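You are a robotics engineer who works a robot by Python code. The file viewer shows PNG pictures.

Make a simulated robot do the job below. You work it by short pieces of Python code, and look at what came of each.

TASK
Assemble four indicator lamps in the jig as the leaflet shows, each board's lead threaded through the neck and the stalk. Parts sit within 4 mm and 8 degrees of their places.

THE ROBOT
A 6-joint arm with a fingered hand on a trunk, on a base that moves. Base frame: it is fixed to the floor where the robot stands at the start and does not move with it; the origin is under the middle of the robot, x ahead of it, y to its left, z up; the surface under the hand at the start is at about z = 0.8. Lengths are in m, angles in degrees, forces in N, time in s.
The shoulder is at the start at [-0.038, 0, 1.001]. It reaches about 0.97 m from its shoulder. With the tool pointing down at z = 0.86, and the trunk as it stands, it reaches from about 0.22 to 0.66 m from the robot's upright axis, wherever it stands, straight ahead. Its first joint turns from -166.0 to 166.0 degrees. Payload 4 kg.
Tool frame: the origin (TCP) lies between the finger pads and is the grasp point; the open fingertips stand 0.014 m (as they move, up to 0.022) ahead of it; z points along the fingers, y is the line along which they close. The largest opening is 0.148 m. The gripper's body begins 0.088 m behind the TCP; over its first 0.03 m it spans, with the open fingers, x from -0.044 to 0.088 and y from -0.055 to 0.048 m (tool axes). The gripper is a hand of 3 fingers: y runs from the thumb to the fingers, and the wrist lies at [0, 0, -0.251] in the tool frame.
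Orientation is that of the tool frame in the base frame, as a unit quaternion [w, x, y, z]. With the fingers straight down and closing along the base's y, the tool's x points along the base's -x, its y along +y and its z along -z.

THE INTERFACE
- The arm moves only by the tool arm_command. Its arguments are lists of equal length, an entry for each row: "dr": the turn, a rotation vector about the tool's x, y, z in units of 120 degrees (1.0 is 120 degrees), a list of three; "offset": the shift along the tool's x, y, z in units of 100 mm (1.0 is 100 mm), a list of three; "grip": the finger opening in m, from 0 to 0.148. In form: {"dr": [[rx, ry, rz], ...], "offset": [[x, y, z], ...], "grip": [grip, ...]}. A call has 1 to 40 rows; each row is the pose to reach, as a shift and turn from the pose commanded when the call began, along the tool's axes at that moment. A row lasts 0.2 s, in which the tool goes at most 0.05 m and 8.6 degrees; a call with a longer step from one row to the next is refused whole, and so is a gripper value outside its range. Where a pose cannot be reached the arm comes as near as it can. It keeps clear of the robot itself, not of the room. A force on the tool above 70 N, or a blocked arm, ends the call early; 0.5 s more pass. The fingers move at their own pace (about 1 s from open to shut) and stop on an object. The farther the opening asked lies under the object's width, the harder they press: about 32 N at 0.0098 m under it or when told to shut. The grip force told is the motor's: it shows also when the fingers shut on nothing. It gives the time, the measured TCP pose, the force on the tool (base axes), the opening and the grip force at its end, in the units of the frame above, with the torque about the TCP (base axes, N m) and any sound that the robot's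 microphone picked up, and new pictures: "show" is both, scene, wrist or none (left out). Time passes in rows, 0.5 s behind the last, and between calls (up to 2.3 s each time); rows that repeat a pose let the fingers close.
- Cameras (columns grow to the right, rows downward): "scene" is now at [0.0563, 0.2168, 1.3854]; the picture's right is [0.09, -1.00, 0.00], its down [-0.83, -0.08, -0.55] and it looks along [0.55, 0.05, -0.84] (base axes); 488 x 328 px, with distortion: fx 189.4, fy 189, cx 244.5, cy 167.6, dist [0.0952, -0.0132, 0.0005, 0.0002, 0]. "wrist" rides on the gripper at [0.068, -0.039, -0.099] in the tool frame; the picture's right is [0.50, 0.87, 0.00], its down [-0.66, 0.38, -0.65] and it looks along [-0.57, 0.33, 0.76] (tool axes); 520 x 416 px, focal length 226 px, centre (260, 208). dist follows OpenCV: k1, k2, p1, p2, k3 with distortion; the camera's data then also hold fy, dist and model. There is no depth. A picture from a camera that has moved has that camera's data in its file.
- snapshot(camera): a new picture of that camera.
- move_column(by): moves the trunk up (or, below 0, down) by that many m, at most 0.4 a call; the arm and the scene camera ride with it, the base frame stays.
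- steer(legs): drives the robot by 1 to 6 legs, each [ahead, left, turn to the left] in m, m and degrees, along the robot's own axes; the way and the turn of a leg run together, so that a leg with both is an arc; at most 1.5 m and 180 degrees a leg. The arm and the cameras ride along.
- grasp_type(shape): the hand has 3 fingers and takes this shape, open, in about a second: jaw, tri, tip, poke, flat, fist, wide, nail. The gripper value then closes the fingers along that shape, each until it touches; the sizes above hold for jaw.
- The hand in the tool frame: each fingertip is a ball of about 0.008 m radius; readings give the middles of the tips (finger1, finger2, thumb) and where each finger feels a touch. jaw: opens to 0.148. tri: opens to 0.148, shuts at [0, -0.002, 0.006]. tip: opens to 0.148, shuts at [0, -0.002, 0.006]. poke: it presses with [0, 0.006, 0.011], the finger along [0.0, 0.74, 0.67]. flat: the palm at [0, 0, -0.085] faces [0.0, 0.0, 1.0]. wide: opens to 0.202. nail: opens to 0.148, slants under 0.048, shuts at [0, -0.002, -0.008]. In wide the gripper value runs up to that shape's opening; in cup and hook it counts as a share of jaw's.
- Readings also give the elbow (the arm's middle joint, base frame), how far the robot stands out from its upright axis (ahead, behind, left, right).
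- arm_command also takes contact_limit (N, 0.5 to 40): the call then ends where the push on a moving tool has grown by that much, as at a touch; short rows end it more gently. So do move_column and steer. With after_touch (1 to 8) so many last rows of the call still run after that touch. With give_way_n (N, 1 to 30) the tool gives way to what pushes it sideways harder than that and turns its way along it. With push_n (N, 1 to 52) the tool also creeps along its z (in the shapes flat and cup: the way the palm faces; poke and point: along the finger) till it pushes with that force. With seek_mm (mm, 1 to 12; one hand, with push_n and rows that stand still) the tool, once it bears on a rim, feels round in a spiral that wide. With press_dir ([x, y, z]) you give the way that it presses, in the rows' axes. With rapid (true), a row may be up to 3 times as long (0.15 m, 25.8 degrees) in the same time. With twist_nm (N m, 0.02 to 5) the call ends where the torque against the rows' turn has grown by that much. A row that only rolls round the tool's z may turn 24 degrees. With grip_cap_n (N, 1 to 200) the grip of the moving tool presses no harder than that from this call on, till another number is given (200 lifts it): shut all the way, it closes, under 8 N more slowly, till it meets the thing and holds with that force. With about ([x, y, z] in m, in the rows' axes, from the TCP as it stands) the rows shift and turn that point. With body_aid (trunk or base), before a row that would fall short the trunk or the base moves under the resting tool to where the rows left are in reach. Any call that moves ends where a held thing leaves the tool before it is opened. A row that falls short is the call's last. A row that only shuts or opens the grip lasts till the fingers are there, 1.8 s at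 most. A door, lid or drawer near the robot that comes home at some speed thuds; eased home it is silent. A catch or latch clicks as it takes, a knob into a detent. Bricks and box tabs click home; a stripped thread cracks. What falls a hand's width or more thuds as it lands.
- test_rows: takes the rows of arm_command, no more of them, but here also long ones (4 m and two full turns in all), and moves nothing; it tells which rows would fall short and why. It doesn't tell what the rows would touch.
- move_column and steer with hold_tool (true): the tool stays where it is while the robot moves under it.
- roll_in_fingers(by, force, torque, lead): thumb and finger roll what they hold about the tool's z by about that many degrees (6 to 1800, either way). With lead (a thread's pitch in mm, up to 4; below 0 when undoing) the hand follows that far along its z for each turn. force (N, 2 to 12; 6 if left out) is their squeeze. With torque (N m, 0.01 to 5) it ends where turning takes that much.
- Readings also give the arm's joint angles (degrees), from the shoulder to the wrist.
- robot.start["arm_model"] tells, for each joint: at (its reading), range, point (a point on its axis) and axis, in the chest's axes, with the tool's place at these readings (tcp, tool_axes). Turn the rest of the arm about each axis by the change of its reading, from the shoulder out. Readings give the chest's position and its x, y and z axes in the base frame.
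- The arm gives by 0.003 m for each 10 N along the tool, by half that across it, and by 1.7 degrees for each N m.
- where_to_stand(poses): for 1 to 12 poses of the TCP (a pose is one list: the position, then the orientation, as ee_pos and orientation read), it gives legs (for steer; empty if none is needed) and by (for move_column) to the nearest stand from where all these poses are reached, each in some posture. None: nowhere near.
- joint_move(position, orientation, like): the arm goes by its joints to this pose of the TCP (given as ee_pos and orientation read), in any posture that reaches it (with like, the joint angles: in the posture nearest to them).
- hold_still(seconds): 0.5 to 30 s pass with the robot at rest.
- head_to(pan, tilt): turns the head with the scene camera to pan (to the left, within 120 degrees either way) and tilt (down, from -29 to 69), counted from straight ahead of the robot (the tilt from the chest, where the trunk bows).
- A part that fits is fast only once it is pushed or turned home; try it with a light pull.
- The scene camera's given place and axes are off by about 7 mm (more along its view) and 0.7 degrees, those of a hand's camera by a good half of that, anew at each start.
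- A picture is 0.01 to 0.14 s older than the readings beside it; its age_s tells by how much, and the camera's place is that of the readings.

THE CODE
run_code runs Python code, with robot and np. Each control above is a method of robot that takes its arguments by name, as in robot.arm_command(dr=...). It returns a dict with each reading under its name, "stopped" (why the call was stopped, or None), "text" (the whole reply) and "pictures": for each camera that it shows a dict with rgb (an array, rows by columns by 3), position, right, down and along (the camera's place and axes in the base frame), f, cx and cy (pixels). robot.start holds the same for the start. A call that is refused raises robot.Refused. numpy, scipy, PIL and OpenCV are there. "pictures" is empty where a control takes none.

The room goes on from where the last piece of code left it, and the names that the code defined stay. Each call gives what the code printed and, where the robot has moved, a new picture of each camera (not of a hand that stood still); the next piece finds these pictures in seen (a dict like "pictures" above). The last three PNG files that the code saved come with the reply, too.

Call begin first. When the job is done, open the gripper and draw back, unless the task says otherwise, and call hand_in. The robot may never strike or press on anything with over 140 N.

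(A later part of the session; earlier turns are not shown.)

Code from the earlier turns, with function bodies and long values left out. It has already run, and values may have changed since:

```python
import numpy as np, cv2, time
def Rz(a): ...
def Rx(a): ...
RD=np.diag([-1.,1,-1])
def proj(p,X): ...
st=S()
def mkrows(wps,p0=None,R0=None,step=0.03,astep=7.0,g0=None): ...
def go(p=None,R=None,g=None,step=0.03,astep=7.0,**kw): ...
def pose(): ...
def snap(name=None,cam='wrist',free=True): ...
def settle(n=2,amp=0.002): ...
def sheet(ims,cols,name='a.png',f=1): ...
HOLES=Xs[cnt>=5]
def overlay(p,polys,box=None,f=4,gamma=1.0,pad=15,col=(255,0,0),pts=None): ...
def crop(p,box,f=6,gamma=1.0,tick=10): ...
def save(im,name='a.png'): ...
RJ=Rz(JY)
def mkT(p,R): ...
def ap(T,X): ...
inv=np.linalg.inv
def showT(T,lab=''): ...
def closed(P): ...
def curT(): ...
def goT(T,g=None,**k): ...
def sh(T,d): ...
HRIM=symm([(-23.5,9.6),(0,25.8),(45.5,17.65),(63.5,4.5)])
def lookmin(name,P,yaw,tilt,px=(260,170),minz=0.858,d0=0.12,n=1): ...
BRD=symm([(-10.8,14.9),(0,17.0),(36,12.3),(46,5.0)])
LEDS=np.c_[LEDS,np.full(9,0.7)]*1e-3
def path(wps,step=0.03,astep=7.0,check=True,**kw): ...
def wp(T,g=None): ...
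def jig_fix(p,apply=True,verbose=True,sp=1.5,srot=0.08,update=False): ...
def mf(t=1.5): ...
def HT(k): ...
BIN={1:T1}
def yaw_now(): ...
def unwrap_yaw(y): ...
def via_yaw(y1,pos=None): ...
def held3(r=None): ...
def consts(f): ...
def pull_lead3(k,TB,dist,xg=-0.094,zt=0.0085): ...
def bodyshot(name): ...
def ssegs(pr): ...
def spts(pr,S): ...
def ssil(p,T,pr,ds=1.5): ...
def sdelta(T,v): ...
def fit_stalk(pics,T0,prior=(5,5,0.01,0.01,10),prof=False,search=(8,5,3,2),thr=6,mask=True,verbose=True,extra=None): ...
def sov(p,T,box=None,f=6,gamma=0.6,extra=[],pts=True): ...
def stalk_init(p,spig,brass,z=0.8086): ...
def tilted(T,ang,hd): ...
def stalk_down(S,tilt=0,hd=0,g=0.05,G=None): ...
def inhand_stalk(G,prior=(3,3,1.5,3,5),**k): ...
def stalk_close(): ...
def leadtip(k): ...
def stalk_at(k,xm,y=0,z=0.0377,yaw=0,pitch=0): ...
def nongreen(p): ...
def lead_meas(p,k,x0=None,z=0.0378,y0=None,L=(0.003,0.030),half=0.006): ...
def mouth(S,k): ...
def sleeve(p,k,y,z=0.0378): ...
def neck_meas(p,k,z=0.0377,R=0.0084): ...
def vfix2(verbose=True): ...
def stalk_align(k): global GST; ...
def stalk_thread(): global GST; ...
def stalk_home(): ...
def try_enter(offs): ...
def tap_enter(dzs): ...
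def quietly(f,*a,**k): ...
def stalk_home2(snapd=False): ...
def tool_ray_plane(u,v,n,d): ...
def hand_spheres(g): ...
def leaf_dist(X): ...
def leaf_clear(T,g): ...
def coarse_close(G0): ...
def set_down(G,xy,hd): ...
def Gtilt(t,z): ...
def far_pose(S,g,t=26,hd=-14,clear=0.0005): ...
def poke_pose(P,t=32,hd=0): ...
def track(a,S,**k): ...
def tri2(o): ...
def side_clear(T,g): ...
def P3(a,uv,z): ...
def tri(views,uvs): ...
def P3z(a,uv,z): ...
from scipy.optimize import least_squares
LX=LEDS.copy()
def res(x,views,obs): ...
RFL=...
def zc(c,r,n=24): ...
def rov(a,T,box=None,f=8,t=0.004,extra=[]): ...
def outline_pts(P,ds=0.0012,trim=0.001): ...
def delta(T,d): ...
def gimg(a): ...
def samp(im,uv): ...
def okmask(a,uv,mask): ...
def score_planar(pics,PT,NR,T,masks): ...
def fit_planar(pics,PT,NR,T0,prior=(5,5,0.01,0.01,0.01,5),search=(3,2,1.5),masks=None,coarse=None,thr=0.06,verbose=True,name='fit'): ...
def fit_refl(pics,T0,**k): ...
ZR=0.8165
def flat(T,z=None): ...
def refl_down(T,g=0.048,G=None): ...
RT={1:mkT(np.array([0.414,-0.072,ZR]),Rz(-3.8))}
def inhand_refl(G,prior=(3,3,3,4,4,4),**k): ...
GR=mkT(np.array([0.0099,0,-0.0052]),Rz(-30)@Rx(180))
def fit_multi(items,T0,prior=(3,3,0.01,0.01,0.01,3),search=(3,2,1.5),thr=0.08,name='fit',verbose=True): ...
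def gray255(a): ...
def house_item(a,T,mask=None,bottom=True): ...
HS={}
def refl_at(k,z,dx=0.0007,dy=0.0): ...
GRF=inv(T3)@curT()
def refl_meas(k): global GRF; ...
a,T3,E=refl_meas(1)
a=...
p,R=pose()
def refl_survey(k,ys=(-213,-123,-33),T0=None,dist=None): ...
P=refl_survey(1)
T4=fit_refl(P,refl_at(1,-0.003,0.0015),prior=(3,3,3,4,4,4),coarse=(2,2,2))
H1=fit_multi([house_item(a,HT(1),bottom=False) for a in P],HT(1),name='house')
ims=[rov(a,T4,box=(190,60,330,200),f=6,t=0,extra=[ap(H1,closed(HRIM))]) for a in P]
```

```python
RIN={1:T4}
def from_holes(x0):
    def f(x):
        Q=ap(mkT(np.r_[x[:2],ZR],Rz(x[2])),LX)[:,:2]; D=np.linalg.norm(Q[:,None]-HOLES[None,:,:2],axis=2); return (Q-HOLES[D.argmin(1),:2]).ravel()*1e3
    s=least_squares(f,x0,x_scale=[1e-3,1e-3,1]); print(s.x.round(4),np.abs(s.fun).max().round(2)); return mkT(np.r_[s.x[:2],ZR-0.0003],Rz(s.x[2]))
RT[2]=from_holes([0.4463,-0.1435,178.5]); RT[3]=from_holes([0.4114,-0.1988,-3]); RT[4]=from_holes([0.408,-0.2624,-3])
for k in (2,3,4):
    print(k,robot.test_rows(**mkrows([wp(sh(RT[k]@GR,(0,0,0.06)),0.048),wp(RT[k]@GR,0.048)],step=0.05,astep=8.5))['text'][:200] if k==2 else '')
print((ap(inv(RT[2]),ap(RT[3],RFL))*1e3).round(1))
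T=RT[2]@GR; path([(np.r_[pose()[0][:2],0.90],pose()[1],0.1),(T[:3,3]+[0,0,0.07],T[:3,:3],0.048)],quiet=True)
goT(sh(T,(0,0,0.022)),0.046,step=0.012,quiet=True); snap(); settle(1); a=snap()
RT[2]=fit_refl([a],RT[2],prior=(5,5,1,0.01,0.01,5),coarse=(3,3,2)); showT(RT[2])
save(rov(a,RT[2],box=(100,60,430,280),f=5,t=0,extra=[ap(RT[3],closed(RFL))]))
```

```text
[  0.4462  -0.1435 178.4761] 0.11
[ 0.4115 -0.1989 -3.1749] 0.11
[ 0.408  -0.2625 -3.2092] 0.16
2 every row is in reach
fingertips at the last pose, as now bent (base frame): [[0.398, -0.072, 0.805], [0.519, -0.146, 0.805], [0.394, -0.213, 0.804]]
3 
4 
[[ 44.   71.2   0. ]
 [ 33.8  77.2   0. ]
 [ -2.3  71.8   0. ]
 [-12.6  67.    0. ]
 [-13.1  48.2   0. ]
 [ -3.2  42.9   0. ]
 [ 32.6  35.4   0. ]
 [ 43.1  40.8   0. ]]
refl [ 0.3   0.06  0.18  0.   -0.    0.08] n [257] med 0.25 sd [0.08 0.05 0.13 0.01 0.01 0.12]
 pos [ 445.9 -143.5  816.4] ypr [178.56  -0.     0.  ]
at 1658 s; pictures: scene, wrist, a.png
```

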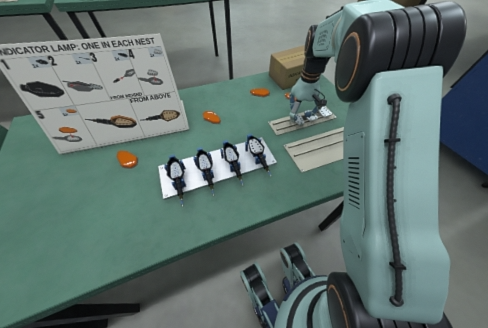

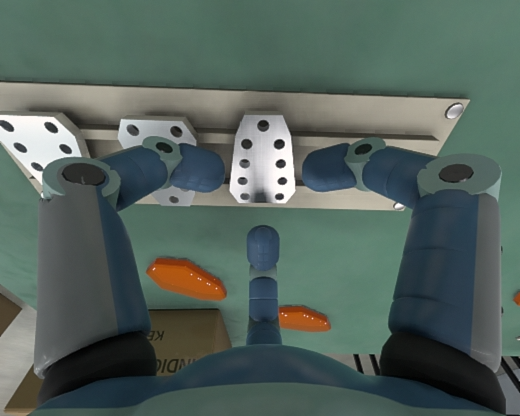

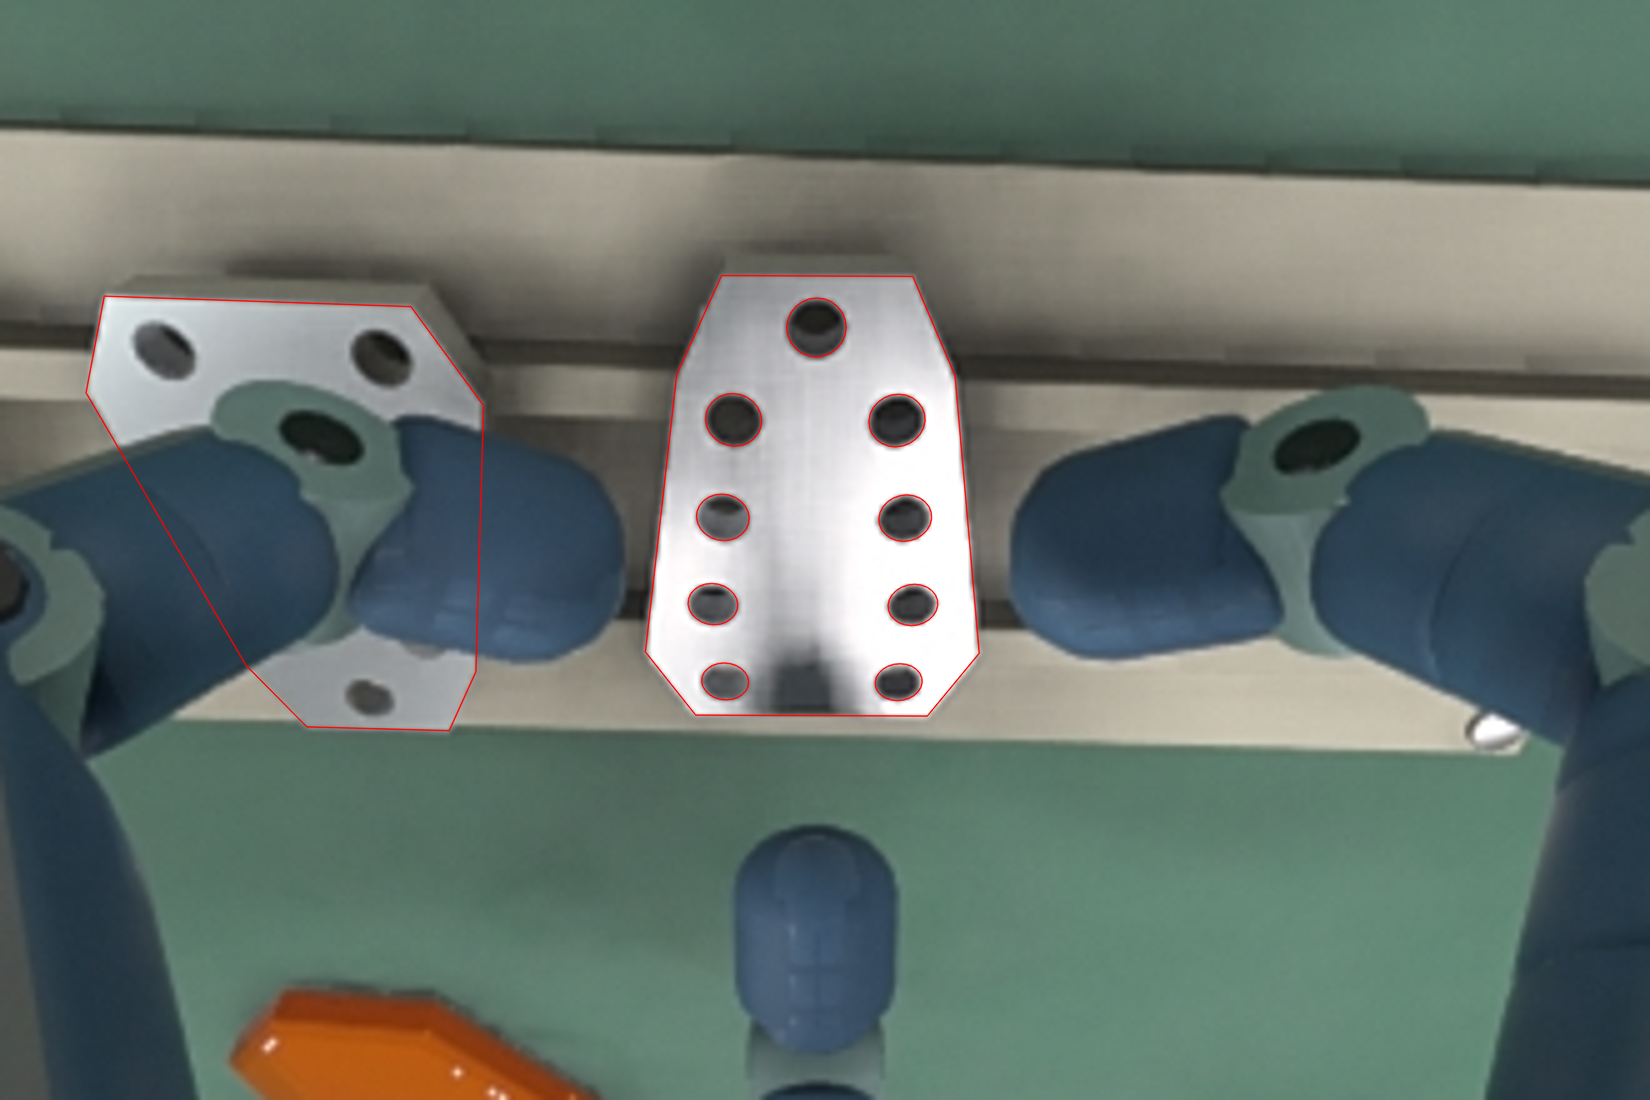

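```python
Gs=mkT(np.array([0.0099,-0.0008,-0.0028]),Rz(-30)@Rx(180))
T1=RT[2]
goT(sh(T1@Gs,(0,0,0.006)),0.046,step=0.005,contact_limit=2,quiet=True); a=snap(); T1=fit_refl([a],T1,prior=(3,3,1,0.01,0.01,3)); showT(inv(T1)@curT(),'tool in refl')
r=goT(T1@Gs,0.046,step=0.0012,contact_limit=2); a=snap(); T2=fit_refl([a],T1,prior=(3,3,1,1,1,3)); G=inv(T2)@curT(); showT(G,'tool in refl'); print(r.get('touch'))
r=go(g=0,grip_cap_n=4); a,T3,G=inhand_refl(G)
save(rov(a,T3,box=(100,60,430,280),f=4,t=0,extra=[ap(RT[3],closed(RFL))]))
```

```text
refl [-0.33  0.16  0.73  0.    0.    0.21] n [252] med 0.25 sd [0.08 0.04 0.11 0.01 0.01 0.1 ]
tool in refl pos [10.3 -1.4  2.5] ypr [-30.36  -0.09 179.96]
t 1660.6 est [ 0.4364 -0.142   0.8146] ee [0.4364, -0.142, 0.8146] F [0.4, 0.4, 1.5] w 0.0472 gf 0.0 stop: stopped in row 5: the force on the tool changed by as much as was asked; the commanded pose now lies on the row's line, as far along as the tool got
   > touch: [-, -, [-0.001, -0.0432, -0.003]]
   > stopped in row 5: the force on the tool changed by as much as was asked; the commanded pose now lies on the row's line, as far along as the tool got
refl [ 0.5  -0.46 -1.04 -0.23  0.12 -0.2 ] n [257] med 0.25 sd [0.1  0.04 0.13 0.26 0.2  0.1 ]
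tool in refl pos [ 9.7 -1.1 -1.6] ypr [ -29.78   -0.13 -179.77]
[None, None, [-0.001, -0.0432, -0.003]]
t 1661.6 est [ 0.4361 -0.1419  0.8144] ee [0.4365, -0.142, 0.815] F [0.0, -0.6, 1.4] w 0.0355 gf 3.9 stop: None
   > mean force: [0.02, 0.22, 0.83]
   > touch: [[0.0204, 0.008, -0.0005], [-0.0168, 0.0111, -0.0027], [0.005, -0.0223, -0.001]]
refl [-0.07 -0.77 -0.5   0.36 -0.4   0.13] n [215] med 0.25 sd [0.11 0.04 0.14 0.26 0.24 0.1 ]
   tool in refl pos [ 9.7 -0.3 -1.2] ypr [-29.9    0.04 179.72]
at 1662 s; pictures: scene, wrist, a.png
```

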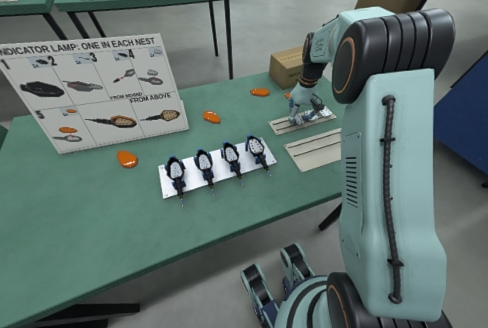

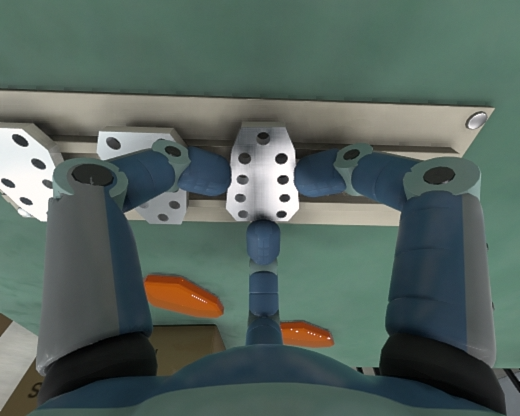

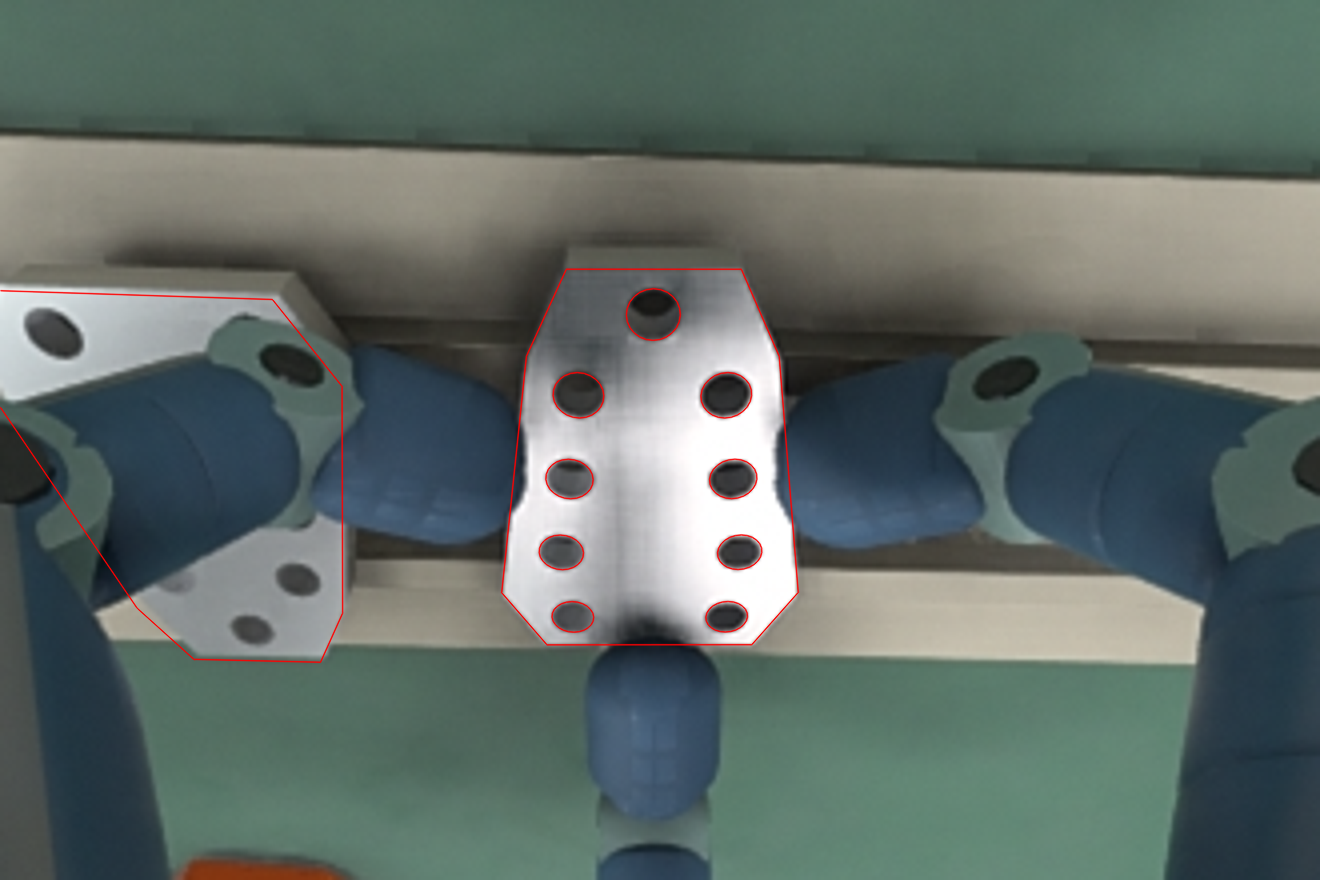

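```python
p,R=pose(); r=go(p+np.array([0.056,0.998,0])*0.032,R,0,step=0.003,contact_limit=3)
a,T3,G=inhand_refl(G); p,R=pose(); path([(p,R,g) for g in (0.04,0.044,0.048)],quiet=True)
a=snap(); T1=fit_refl([a],flat(T3,0.816),prior=(3,3,1,0.01,0.01,3),coarse=(2,2,2)); showT(T1); showT(inv(T1)@curT())
def refl_take(T1):
    r=goT(T1@GR,0.048,step=0.0012,contact_limit=2); a=snap(); T2=fit_refl([a],T1,prior=(3,3,1,1,1,3)); G=inv(T2)@curT(); showT(G)
    if G[2,3]>-0.0045 and not r['stopped']:
        p,R=pose(); r=go(p-[0,0,G[2,3]+0.0052],R,0.048,contact_limit=2,quiet=True); a=snap(); T2=fit_refl([a],T2,prior=(3,3,1,1,1,3)); G=inv(T2)@curT(); showT(G)
    r=go(g=0,grip_cap_n=5)
    if not held3(): r=go(g=0,grip_cap_n=5)
    a,T3,G=inhand_refl(G); assert held3()
    p,R=pose(); r=go(p+[0,0,0.007],R,0,step=0.002,quiet=True); a,T3,G=inhand_refl(G); print(r.get('touch'))
    st.r=robot.hold_still(seconds=1.5); a,T3,G=inhand_refl(G); print(st.r.get('touch')); assert held3()
    return a,T3,G
a,T3,GRF=refl_take(T1)
save(rov(a,T3,box=(100,60,430,280),f=4,t=0,extra=[ap(RT[3],closed(RFL))]))
```

```text
t 1664.2 est [ 0.4386 -0.1096  0.8147] ee [0.4396, -0.109, 0.8151] F [0.4, 0.8, 1.3] w 0.0362 gf 5.0 stop: None
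   > touch: [[0.0203, 0.0071, -0.0017], [-0.0165, 0.0115, -0.0023], [0.0057, -0.0232, -0.0012]]
refl [ 0.24  0.75  0.16 -0.17 -0.13 -0.31] n [213] med 0.25 sd [0.12 0.05 0.14 0.26 0.24 0.1 ]
   tool in refl pos [ 9.5 -1.  -1.4] ypr [-29.6    0.24 179.8 ]
refl [ 0.15  0.2   0.52 -0.    0.    0.18] n [247] med 0.24 sd [0.08 0.04 0.1  0.01 0.01 0.1 ]
 pos [ 447.5 -111.4  816.5] ypr [178.53   0.    -0.  ]
 pos [ 9.3 -1.2 -1.4] ypr [-29.78  -0.12 179.98]
t 1666.3 est [ 0.4383 -0.1114  0.8112] ee [0.4403, -0.1123, 0.8109] F [0.0, -0.1, 1.9] w 0.0486 gf 0.1 stop: None
   > touch: [[0.0262, 0.0099, 0.0002], -, [0.0048, -0.0281, 0.0007]]
refl [-0.37  0.36 -0.85  0.2   0.44 -0.06] n [252] med 0.25 sd [0.1  0.04 0.11 0.25 0.22 0.1 ]
 pos [ 9.8 -0.1 -4.4] ypr [-30.16  -0.59 179.98]
t 1667.4 est [ 0.4402 -0.1123  0.8108] ee [0.4403, -0.1123, 0.8108] F [0.2, -0.5, 1.3] w 0.0484 gf 0.1 stop: stopped in row 1: the force on the tool changed by as much as was asked; the commanded pose now lies on the row's line, as far along as the tool got
   > touch: [[0.0262, 0.011, 0.0001], -, -]
   > stopped in row 1: the force on the tool changed by as much as was asked; the commanded pose now lies on the row's line, as far along as the tool got
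refl [-0.62  0.33  0.04 -0.37  0.31 -0.06] n [252] med 0.25 sd [0.09 0.04 0.11 0.23 0.21 0.1 ]
 pos [ 9.9 -0.  -4.8] ypr [ -30.2    -0.73 -179.56]
t 1668.7 est [ 0.4387 -0.1118  0.8108] ee [0.4403, -0.1123, 0.8104] F [0.3, 0.4, 0.1] w 0.0377 gf 3.9 stop: None
   > mean force: [0.09, -0.04, 0.76]
   > touch: [[0.0189, 0.0078, -0.0073], [-0.0166, 0.0089, -0.008], [0.0025, -0.0209, -0.0075]]
refl [ 0.71  0.13  0.63 -0.11  0.08  0.2 ] n [214] med 0.24 sd [0.11 0.04 0.13 0.23 0.23 0.1 ]
   tool in refl pos [ 9.2 -0.2 -5.4] ypr [ -30.4    -0.74 -179.43]
refl [-0.13 -0.04 -0.38  1.25 -0.13 -0.4 ] n [214] med 0.25 sd [0.12 0.05 0.14 0.25 0.24 0.11]
   tool in refl pos [ 9.3 -0.2 -5. ] ypr [-29.98  -1.26 179.42]
[[0.0192, 0.0093, -0.0067], [-0.0166, 0.0092, -0.0071], [0.0015, -0.0206, -0.0076]]
refl [-0.04  0.01 -0.07 -0.01  0.06 -0.  ] n [213] med 0.25 sd [0.12 0.05 0.14 0.25 0.24 0.11]
   tool in refl pos [ 9.4 -0.2 -4.9] ypr [-29.98  -1.3  179.46]
[[0.019, 0.0077, -0.0065], [-0.0174, 0.0095, -0.007], [0.0021, -0.0204, -0.0067]]
at 1671 s; pictures: scene, wrist, a.png
```

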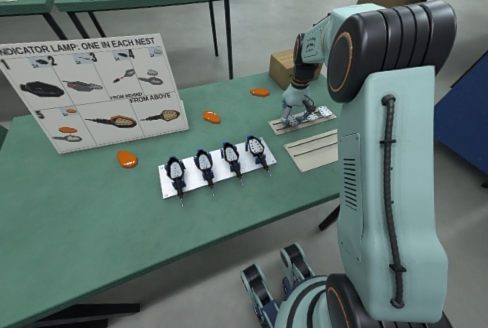

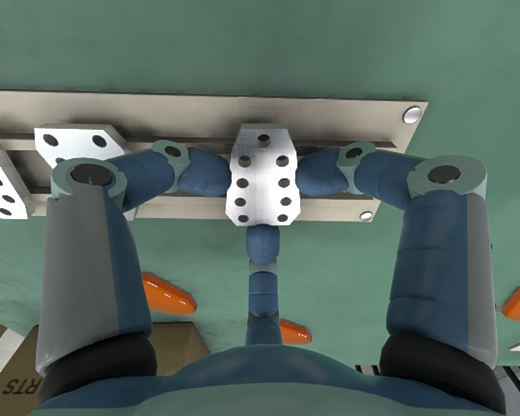

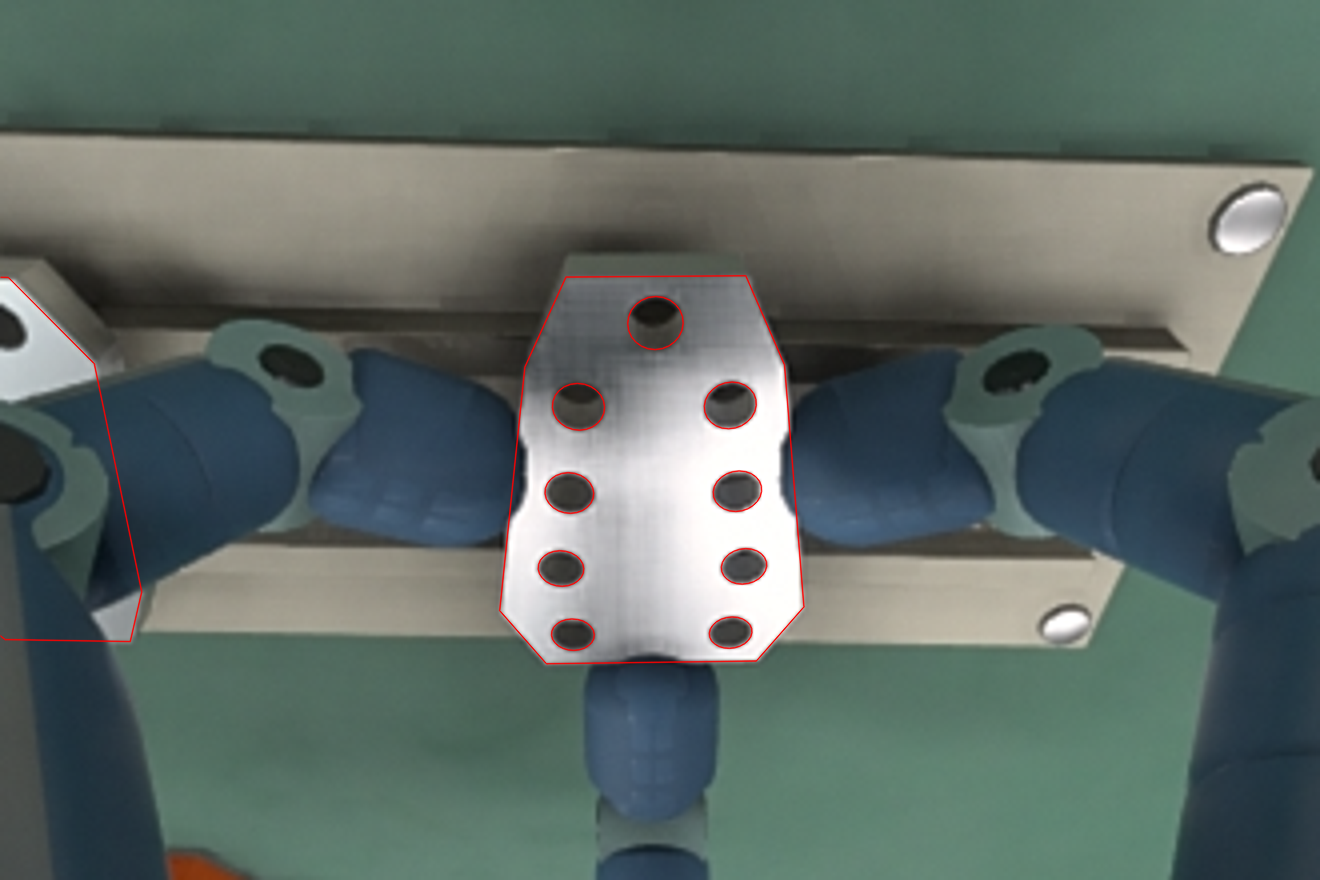

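```python
def refl_carry(k):
    global GRF
    st.frozen=False
    p,R=pose(); T1=refl_at(k,0.022,-0.0002)@GRF
    pm=T1[:3,3].copy(); 
    wps=[(np.r_[p[:2],0.835],R,0),(np.array([0.41,0.0,0.862]),T1[:3,:3],0),(np.array([pm[0]+0.01,0.04,0.866]),T1[:3,:3],0),wp(sh(T1,(0,0,0.002)),0),wp(T1,0)]
    path(wps,step=0.016,quiet=True); snap(); settle(1)
    a,T3,G=inhand_refl(GRF,prior=(2,2,1,2,2,3)); assert held3(); GRF=G
    a=vfix2()
    goT(refl_at(k,0.012,-0.0002)@GRF,0,step=0.004,contact_limit=2,quiet=True); a,T3,E=refl_meas(k)
    return a,T3,E
def refl_drop(k,dx=-0.0002):
    global GRF
    Tt=refl_at(k,0.0,dx)@GRF; zt=HS[k][2,3]+0.003
    Tt[2,3]=zt+0.0008
    for it in range(4):
        r=goT(Tt,0,step=0.001,contact_limit=2,quiet=True); a,T3,E=refl_meas(k)
        Tt=refl_at(k,0.0,dx)@GRF; Tt[2,3]=zt
        if it>0 and abs(E[0,3]-dx)<0.0006 and abs(E[1,3])<0.0007: break
    else:
        if abs(E[0,3]-dx)>0.001 or abs(E[1,3])>0.001: print('NOT RELEASED'); return a,T3
    print('tool z',pose()[0][2],st.r['ee_pos'],st.r.get('touch'))
    r=go(g=0.046,quiet=True); print([l for l in r['text'].split('\n') if 'heard' in l])
    a=vfix2(False); T4=fit_refl([a],refl_at(k,-0.002,0.001),prior=(3,3,3,4,4,4),coarse=(3,3,4)); showT(inv(HS[k])@T4,'DROPPED: refl in housing')
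    p,R=pose(); go(p+[0,0,0.03],R,0.046,step=0.008,quiet=True); st.frozen=False; RIN[k]=T4
    return a,T4
p,R=pose(); y0=unwrap_yaw(yaw_now()); print(y0)
p1=np.array([0.43,-0.085,0.829])
path([(np.r_[p[:2],0.829],R,0),(p1,Rz(y0-60)@RD,0),(p1,Rz(y0-120)@RD,0),(p1,Rz(-213)@RD,0)],step=0.01,astep=7,quiet=True)
a,T3,GRF=inhand_refl(GRF); print(st.r.get('touch')); assert held3()
a,T3,E=refl_carry(2)
save(rov(a,T3,box=(170,40,360,260),f=5,t=0,extra=[ap(HS[2],closed(HRIM)),ap(BIN[2],zc(LEDS[8],0.0015))]))
```

```text
-31.787250086821075
Traceback (most recent call last):
  File "code252", line 29, in <module>
    path([(np.r_[p[:2],0.829],R,0),(p1,Rz(y0-60)@RD,0),(p1,Rz(y0-120)@RD,0),(p1,Rz(-213)@RD,0)],step=0.01,astep=7,quiet=True)
    ~~~~^^^^^^^^^^^^^^^^^^^^^^^^^^^^^^^^^^^^^^^^^^^^^^^^^^^^^^^^^^^^^^^^^^^^^^^^^^^^^^^^^^^^^^^^^^^^^^^^^^^^^^^^^^^^^^^^^^^^^
  File "code51", line 6, in path
    if not t.startswith('every'): raise RuntimeError(t)
                                  ^^^^^^^^^^^^^^^^^^^^^
RuntimeError: would fall short: row 29 (row 29: joint 6 at its end (1 is at the shoulder); short by 0.002 m and 88.0 degrees; another posture of the arm reaches the last pose; with body_aid the robot looks for a place from which the rows are in reach)
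fingertips at the last pose, as now bent (base frame): [[0.442, -0.108, 0.837], [0.405, -0.083, 0.837], [0.445, -0.062, 0.838]]
at 1671 s; pictures: scene, wrist
```

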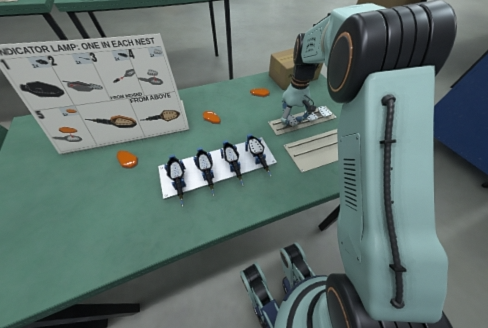

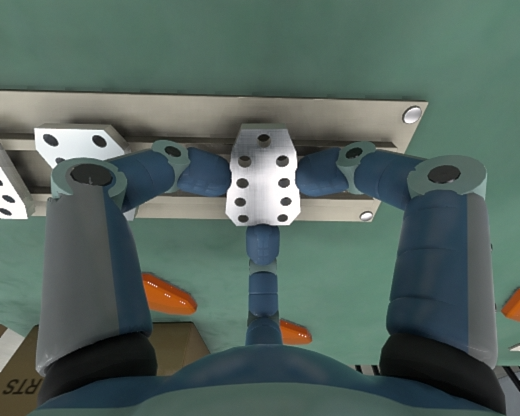

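```python
p,R=pose(); y0=unwrap_yaw(yaw_now()); p1=np.array([0.43,-0.085,0.829])
path([(np.r_[p[:2],0.829],R,0),(p1,Rz(y0-90)@RD,0)],step=0.01,astep=7,quiet=True)
path([(p1,Rz(-213)@RD,0)],step=0.01,astep=7,quiet=True)
a,T3,GRF=inhand_refl(GRF); print(st.r.get('touch')); assert held3()
a,T3,E=refl_carry(2)
save(rov(a,T3,box=(170,40,360,260),f=5,t=0,extra=[ap(HS[2],closed(HRIM)),ap(BIN[2],zc(LEDS[8],0.0015))]))
```

```text
refl [-0.3   0.15 -1.27 -0.85 -0.47 -0.21] n [181] med 0.22 sd [0.13 0.05 0.16 0.35 0.29 0.11]
   tool in refl pos [ 9.6 -0.2 -3.7] ypr [-29.78  -0.47 179.96]
[[0.0193, 0.0082, -0.0071], [-0.0163, 0.0092, -0.0072], [0.0013, -0.021, -0.0065]]
refl [ 0.19 -0.42  0.48  0.53  1.27 -0.04] n [135] med 0.2 sd [0.18 0.06 0.21 0.26 0.35 0.14]
   tool in refl pos [ 9.5  0.2 -4. ] ypr [ -29.74   -1.84 -179.86]
jig_fix [ 0.65 -0.71  1.58 -0.   -0.   -0.08] n 428 med 0.31 sd [0.04 0.07 0.15]
refl in housing pos [-0.5 -0.2 12.8] ypr [ 0.66 -2.07 -0.04]
at 1685 s; pictures: scene, wrist, a.png
```

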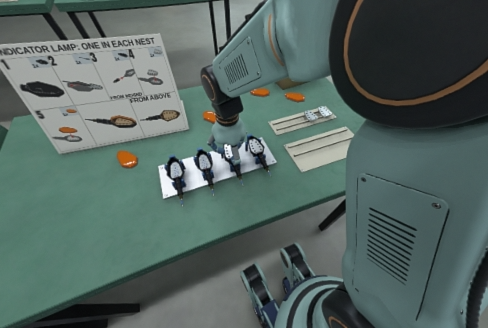

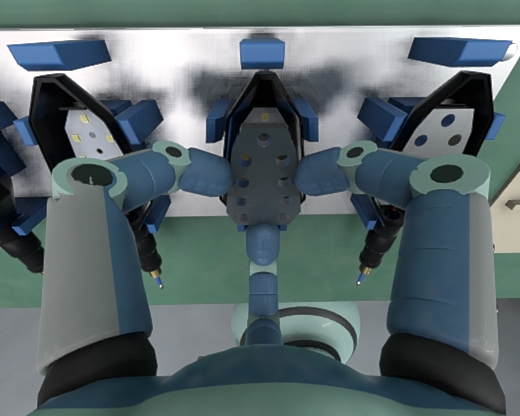

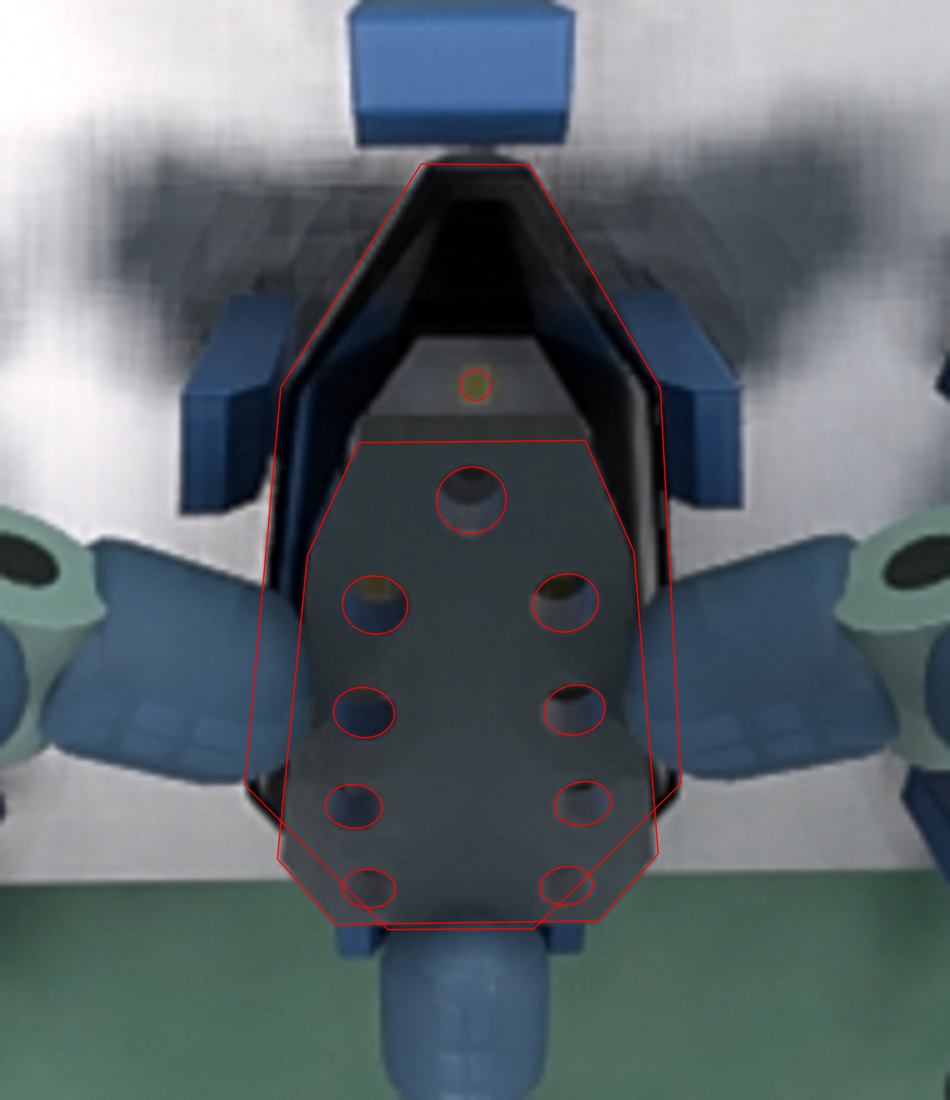

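```python
def upright(T):
    return mkT(T[:3,3].copy(),Rz(np.degrees(np.arctan2(T[1,0],T[0,0])))@Rx(180))
def refl_drop(k,dx=-0.0002):
    global GRF
    zt=HS[k][2,3]+0.003
    Tt=upright(refl_at(k,0.0,dx)@GRF); Tt[2,3]=zt+0.001
    for it in range(4):
        r=goT(Tt,0,step=0.001,contact_limit=2,quiet=True); a,T3,E=refl_meas(k)
        Tt=upright(refl_at(k,0.0,dx)@GRF); Tt[2,3]=zt
        if it>0 and abs(E[0,3]-dx)<0.0006 and abs(E[1,3])<0.0007: break
    else:
        if abs(E[0,3]-dx)>0.001 or abs(E[1,3])>0.001: print('NOT RELEASED'); return a,T3
    print('tool z',pose()[0][2],st.r['ee_pos'],st.r.get('touch'))
    r=go(g=0.046,quiet=True); print([l for l in r['text'].split('\n') if 'heard' in l])
    a=vfix2(False); T4=fit_refl([a],refl_at(k,-0.002,0.001),prior=(3,3,3,4,4,4),coarse=(3,3,4)); showT(inv(HS[k])@T4,'DROPPED: refl in housing')
    p,R=pose(); go(p+[0,0,0.03],R,0.046,step=0.008,quiet=True); st.frozen=False; RIN[k]=T4
    return a,T4
a,T4=refl_drop(2); save(rov(a,T4,box=(170,40,360,260),f=5,t=0,extra=[ap(HS[2],closed(HRIM))]))
```

```text
refl in housing pos [ 0.  -0.2  8.4] ypr [-0.21  0.49 -0.15]
refl in housing pos [ 0.  -0.1  8.4] ypr [-0.14  0.59  0.01]
tool z 0.8511277772289241 [0.3484, 0.1768, 0.8501] [[0.0199, 0.008, -0.0058], [-0.0167, 0.0095, -0.007], [0.0016, -0.0204, -0.006]]
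[]
refl [ 0.35  0.22  1.26  0.15  0.26 -0.57] n [206] med 0.23 sd [0.1  0.04 0.14 0.3  0.23 0.11]
DROPPED: refl in housing pos [ 1.3  0.2 -0.7] ypr [-0.57  0.26  0.15]
at 1689 s; pictures: scene, wrist, a.png
```

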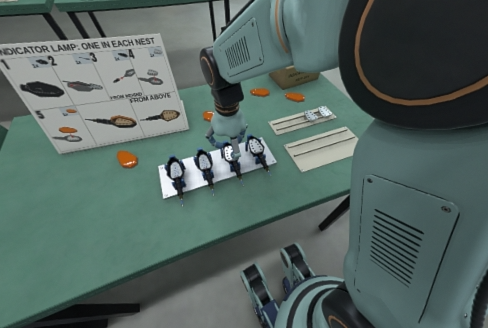

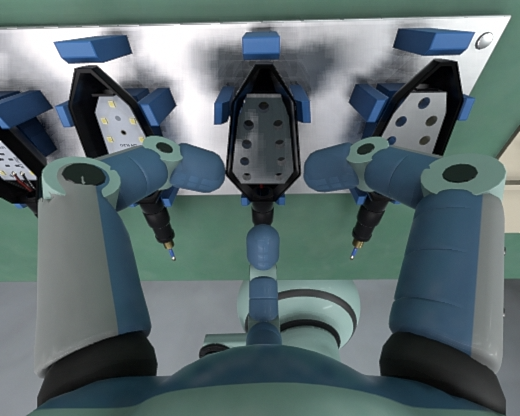

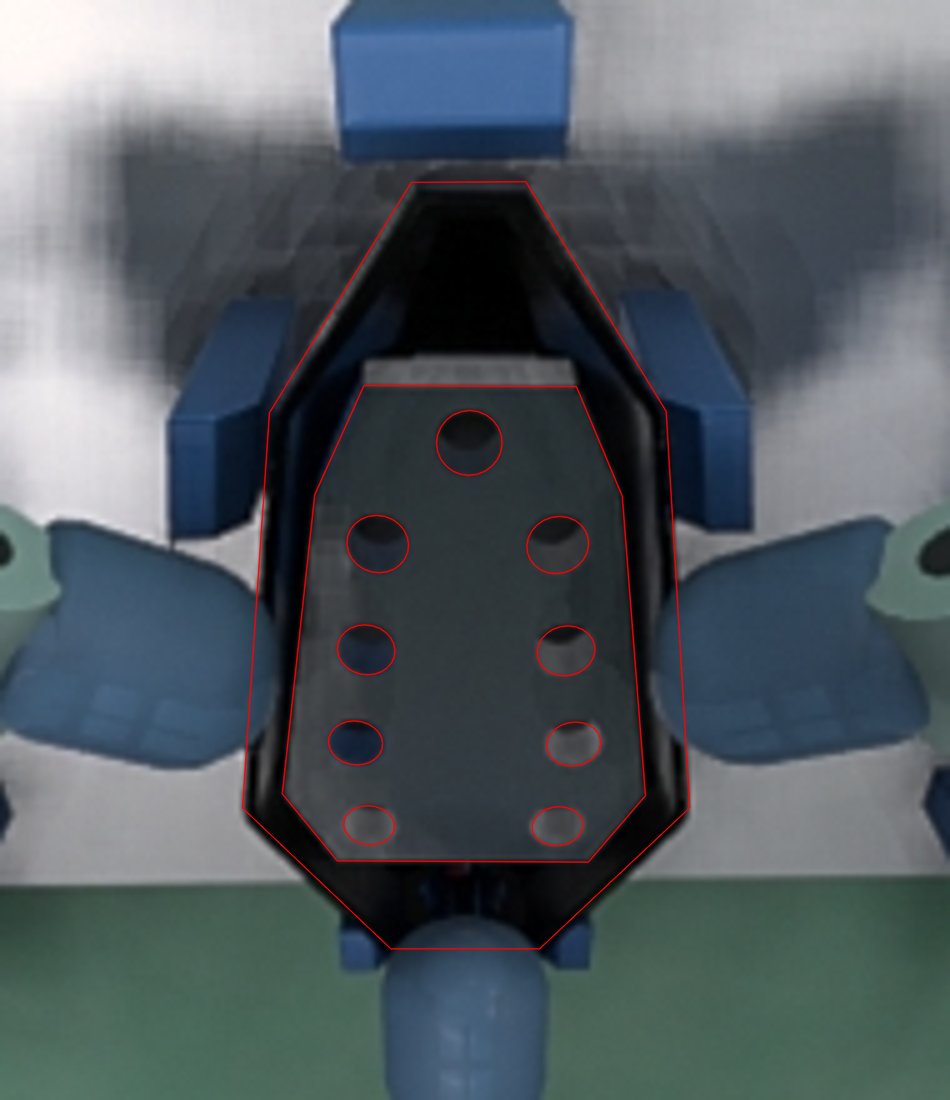

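```python
PS={1:P}
PS[2]=refl_survey(2)
def refl_report(k,P,dx=0.0012):
    for a in P:
        T4=fit_refl([a],refl_at(k,-0.002,dx),prior=(3,3,3,4,4,4),coarse=(2,2,2),verbose=False); showT(inv(HT(k))@T4,'  single view')
    T4=fit_refl(P,refl_at(k,-0.002,dx),prior=(3,3,3,4,4,4),coarse=(2,2,2)); showT(inv(HT(k))@T4,'refl in nominal housing')
    H1=fit_multi([house_item(a,HT(k),bottom=False) for a in P],HT(k),name='house'); showT(inv(H1)@T4,'refl in fitted housing')
    return T4,H1
for k in (1,2): T4,H1=refl_report(k,PS[k])
ims=[rov(a,T4,box=(190,50,330,190),f=6,t=0,extra=[ap(H1,closed(HRIM))]) for a in PS[2]]; sheet(ims,2)
```

```text
rs dist 0.15
rs dist 0.15
rs dist 0.15
  single view pos [ 2.1 -0.1 -1.6] ypr [-0.2  -0.64  1.4 ]
  single view pos [ 1.4  0.2 -1.5] ypr [ 0.13 -1.35  0.66]
  single view pos [ 1.1 -0.2 -1.4] ypr [-0.06 -0.82  0.57]
refl [ 0.33  0.36 -0.61  0.27 -1.49  0.16] n [240, 220, 254] med 0.26 sd [0.02 0.03 0.06 0.26 0.15 0.07]
refl in nominal housing pos [ 1.5 -0.2 -2.6] ypr [ 0.1  -1.49  0.27]
house [-0.85 -0.44  0.   -0.    0.   -0.69] n [116, 76, 128] med 0.24 sd [0.05 0.03 0.01 0.01 0.01 0.07]
refl in fitted housing pos [ 2.3  0.3 -2.6] ypr [ 0.79 -1.49  0.27]
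  single view pos [ 1.5 -0.1 -0.3] ypr [-1.15 -0.42  0.37]
  single view pos [ 0.7  0.3 -0.9] ypr [-0.77 -1.03  0.57]
  single view pos [ 0.6 -0.2  0. ] ypr [-1.21 -1.13  0.57]
refl [-0.51  0.15  0.66  0.5   0.05 -0.24] n [237, 224, 255] med 0.36 sd [0.02 0.03 0.07 0.25 0.21 0.08]
refl in nominal housing pos [ 1.  -0.1 -1.3] ypr [-1.    0.05  0.5 ]
house [-0.09 -0.26  0.53  0.    0.   -0.86] n [119, 76, 128] med 0.24 sd [0.04 0.02 0.07 0.01 0.01 0.07]
refl in fitted housing pos [ 1.   0.2 -1.9] ypr [-0.13  0.05  0.5 ]
at 1697 s; pictures: scene, wrist, a.png
```

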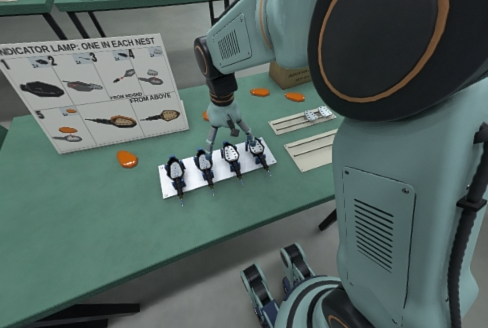

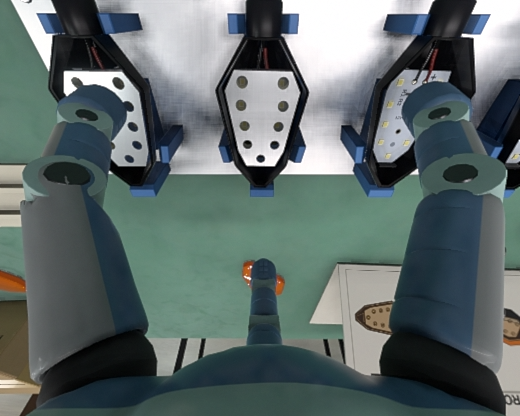

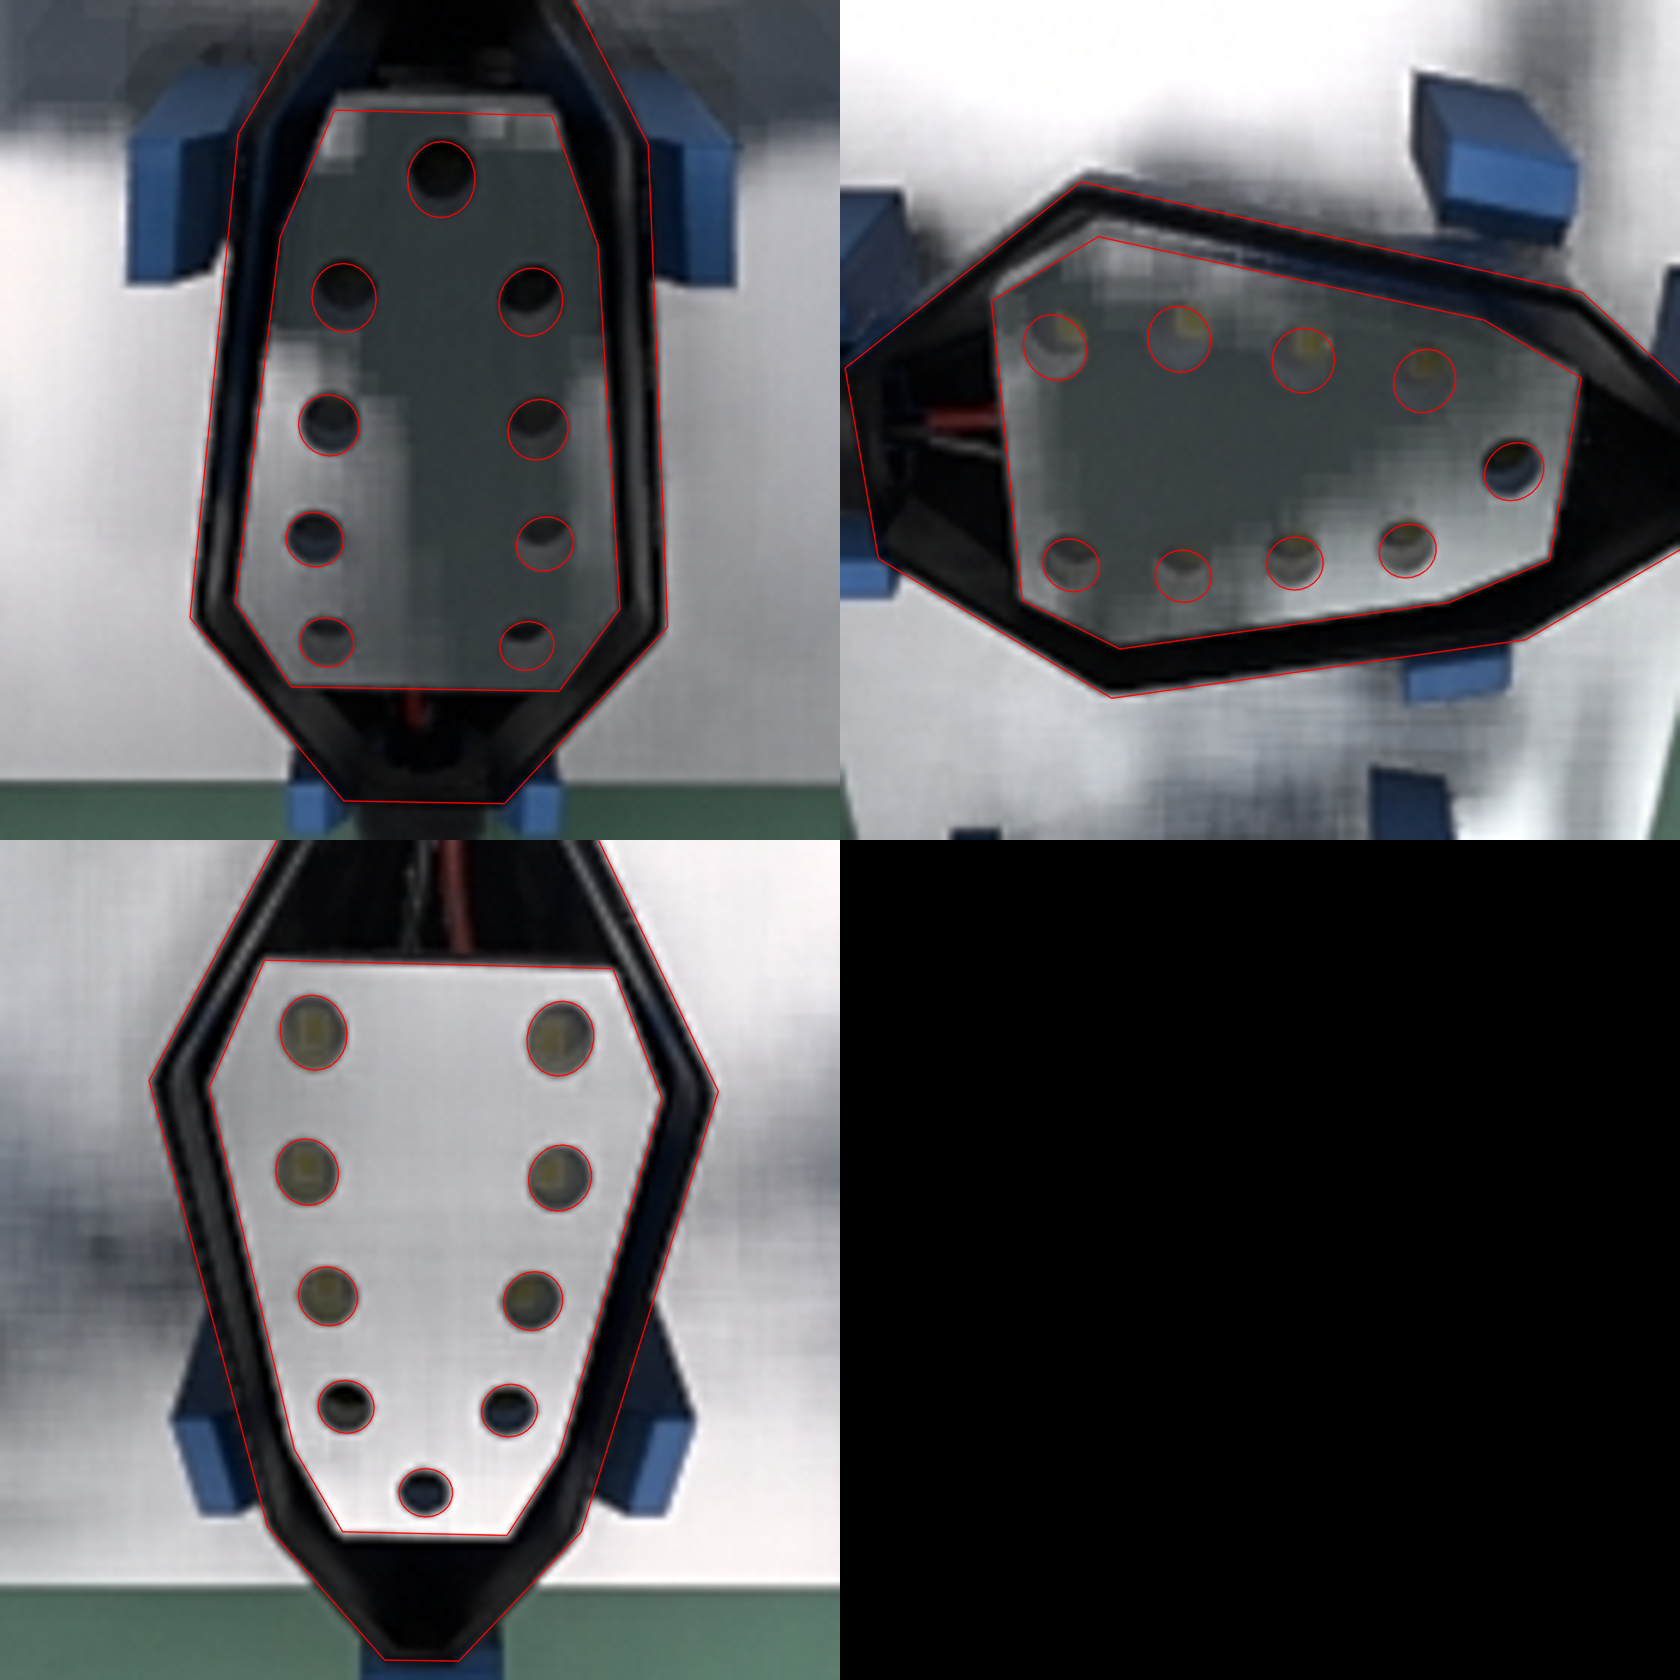

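```python
ims=[]
for k in (1,2):
    T4,H1=quietly(refl_report,k,PS[k]) if False else (None,None)
    for a in PS[k][1:]:
        ex=[ap(BIN[k],zc(l,0.0013,8)) for l in LEDS]+[ap(BIN[k],closed(BRD))]
        ims.append(overlay(a,ex,box=(205,60,325,180),f=8,gamma=0.55))
sheet(ims,2)
```

```text
at 1697 s; pictures: a.png
```

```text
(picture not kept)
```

```python
C=np.array([0.43,-0.2,0.813])
go(np.array([0.40,-0.05,0.90]),Rz(-123)@RD,0.148,quiet=True)
Tt=mkT(np.array([0.428,-0.158,0.838]),Rz(-123)@RD)
goT(sh(Tt,(0,0,0.03)),0.148,quiet=True)
a=lookmin('side',C,-123,-15,(260,190),minz=0.835,d0=0.10,n=1)
print(a['position'],a['along'])
T3=fit_refl([a],RT[3],prior=(3,3,2,0.5,0.5,3),coarse=(2,2,2)); showT(T3)
c=proj(a,C[None])[0]; box=(int(c[0]-70),int(c[1]-45),int(c[0]+70),int(c[1]+35))
im1=crop(a,box,f=12,gamma=0.8)
im2=overlay(a,[ap(T3,closed(RFL))]+[ap(T3,closed(RFL)-[0,0,t]) for t in (0.006,)],box=box,f=12)
save(np.vstack([im1,im2]))
```

```text
side dist 0.196
[ 0.4359 -0.0515  0.9358] [-0.0413 -0.8266 -0.5612]
refl [ 0.69  0.89  1.03 -0.47  0.41 -0.01] n [256] med 0.27 sd [0.07 0.38 0.31 0.23 0.35 0.44]
 pos [ 412.2 -198.   817.2] ypr [-3.18  0.41 -0.47]
at 1704 s; pictures: scene, wrist, a.png
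```

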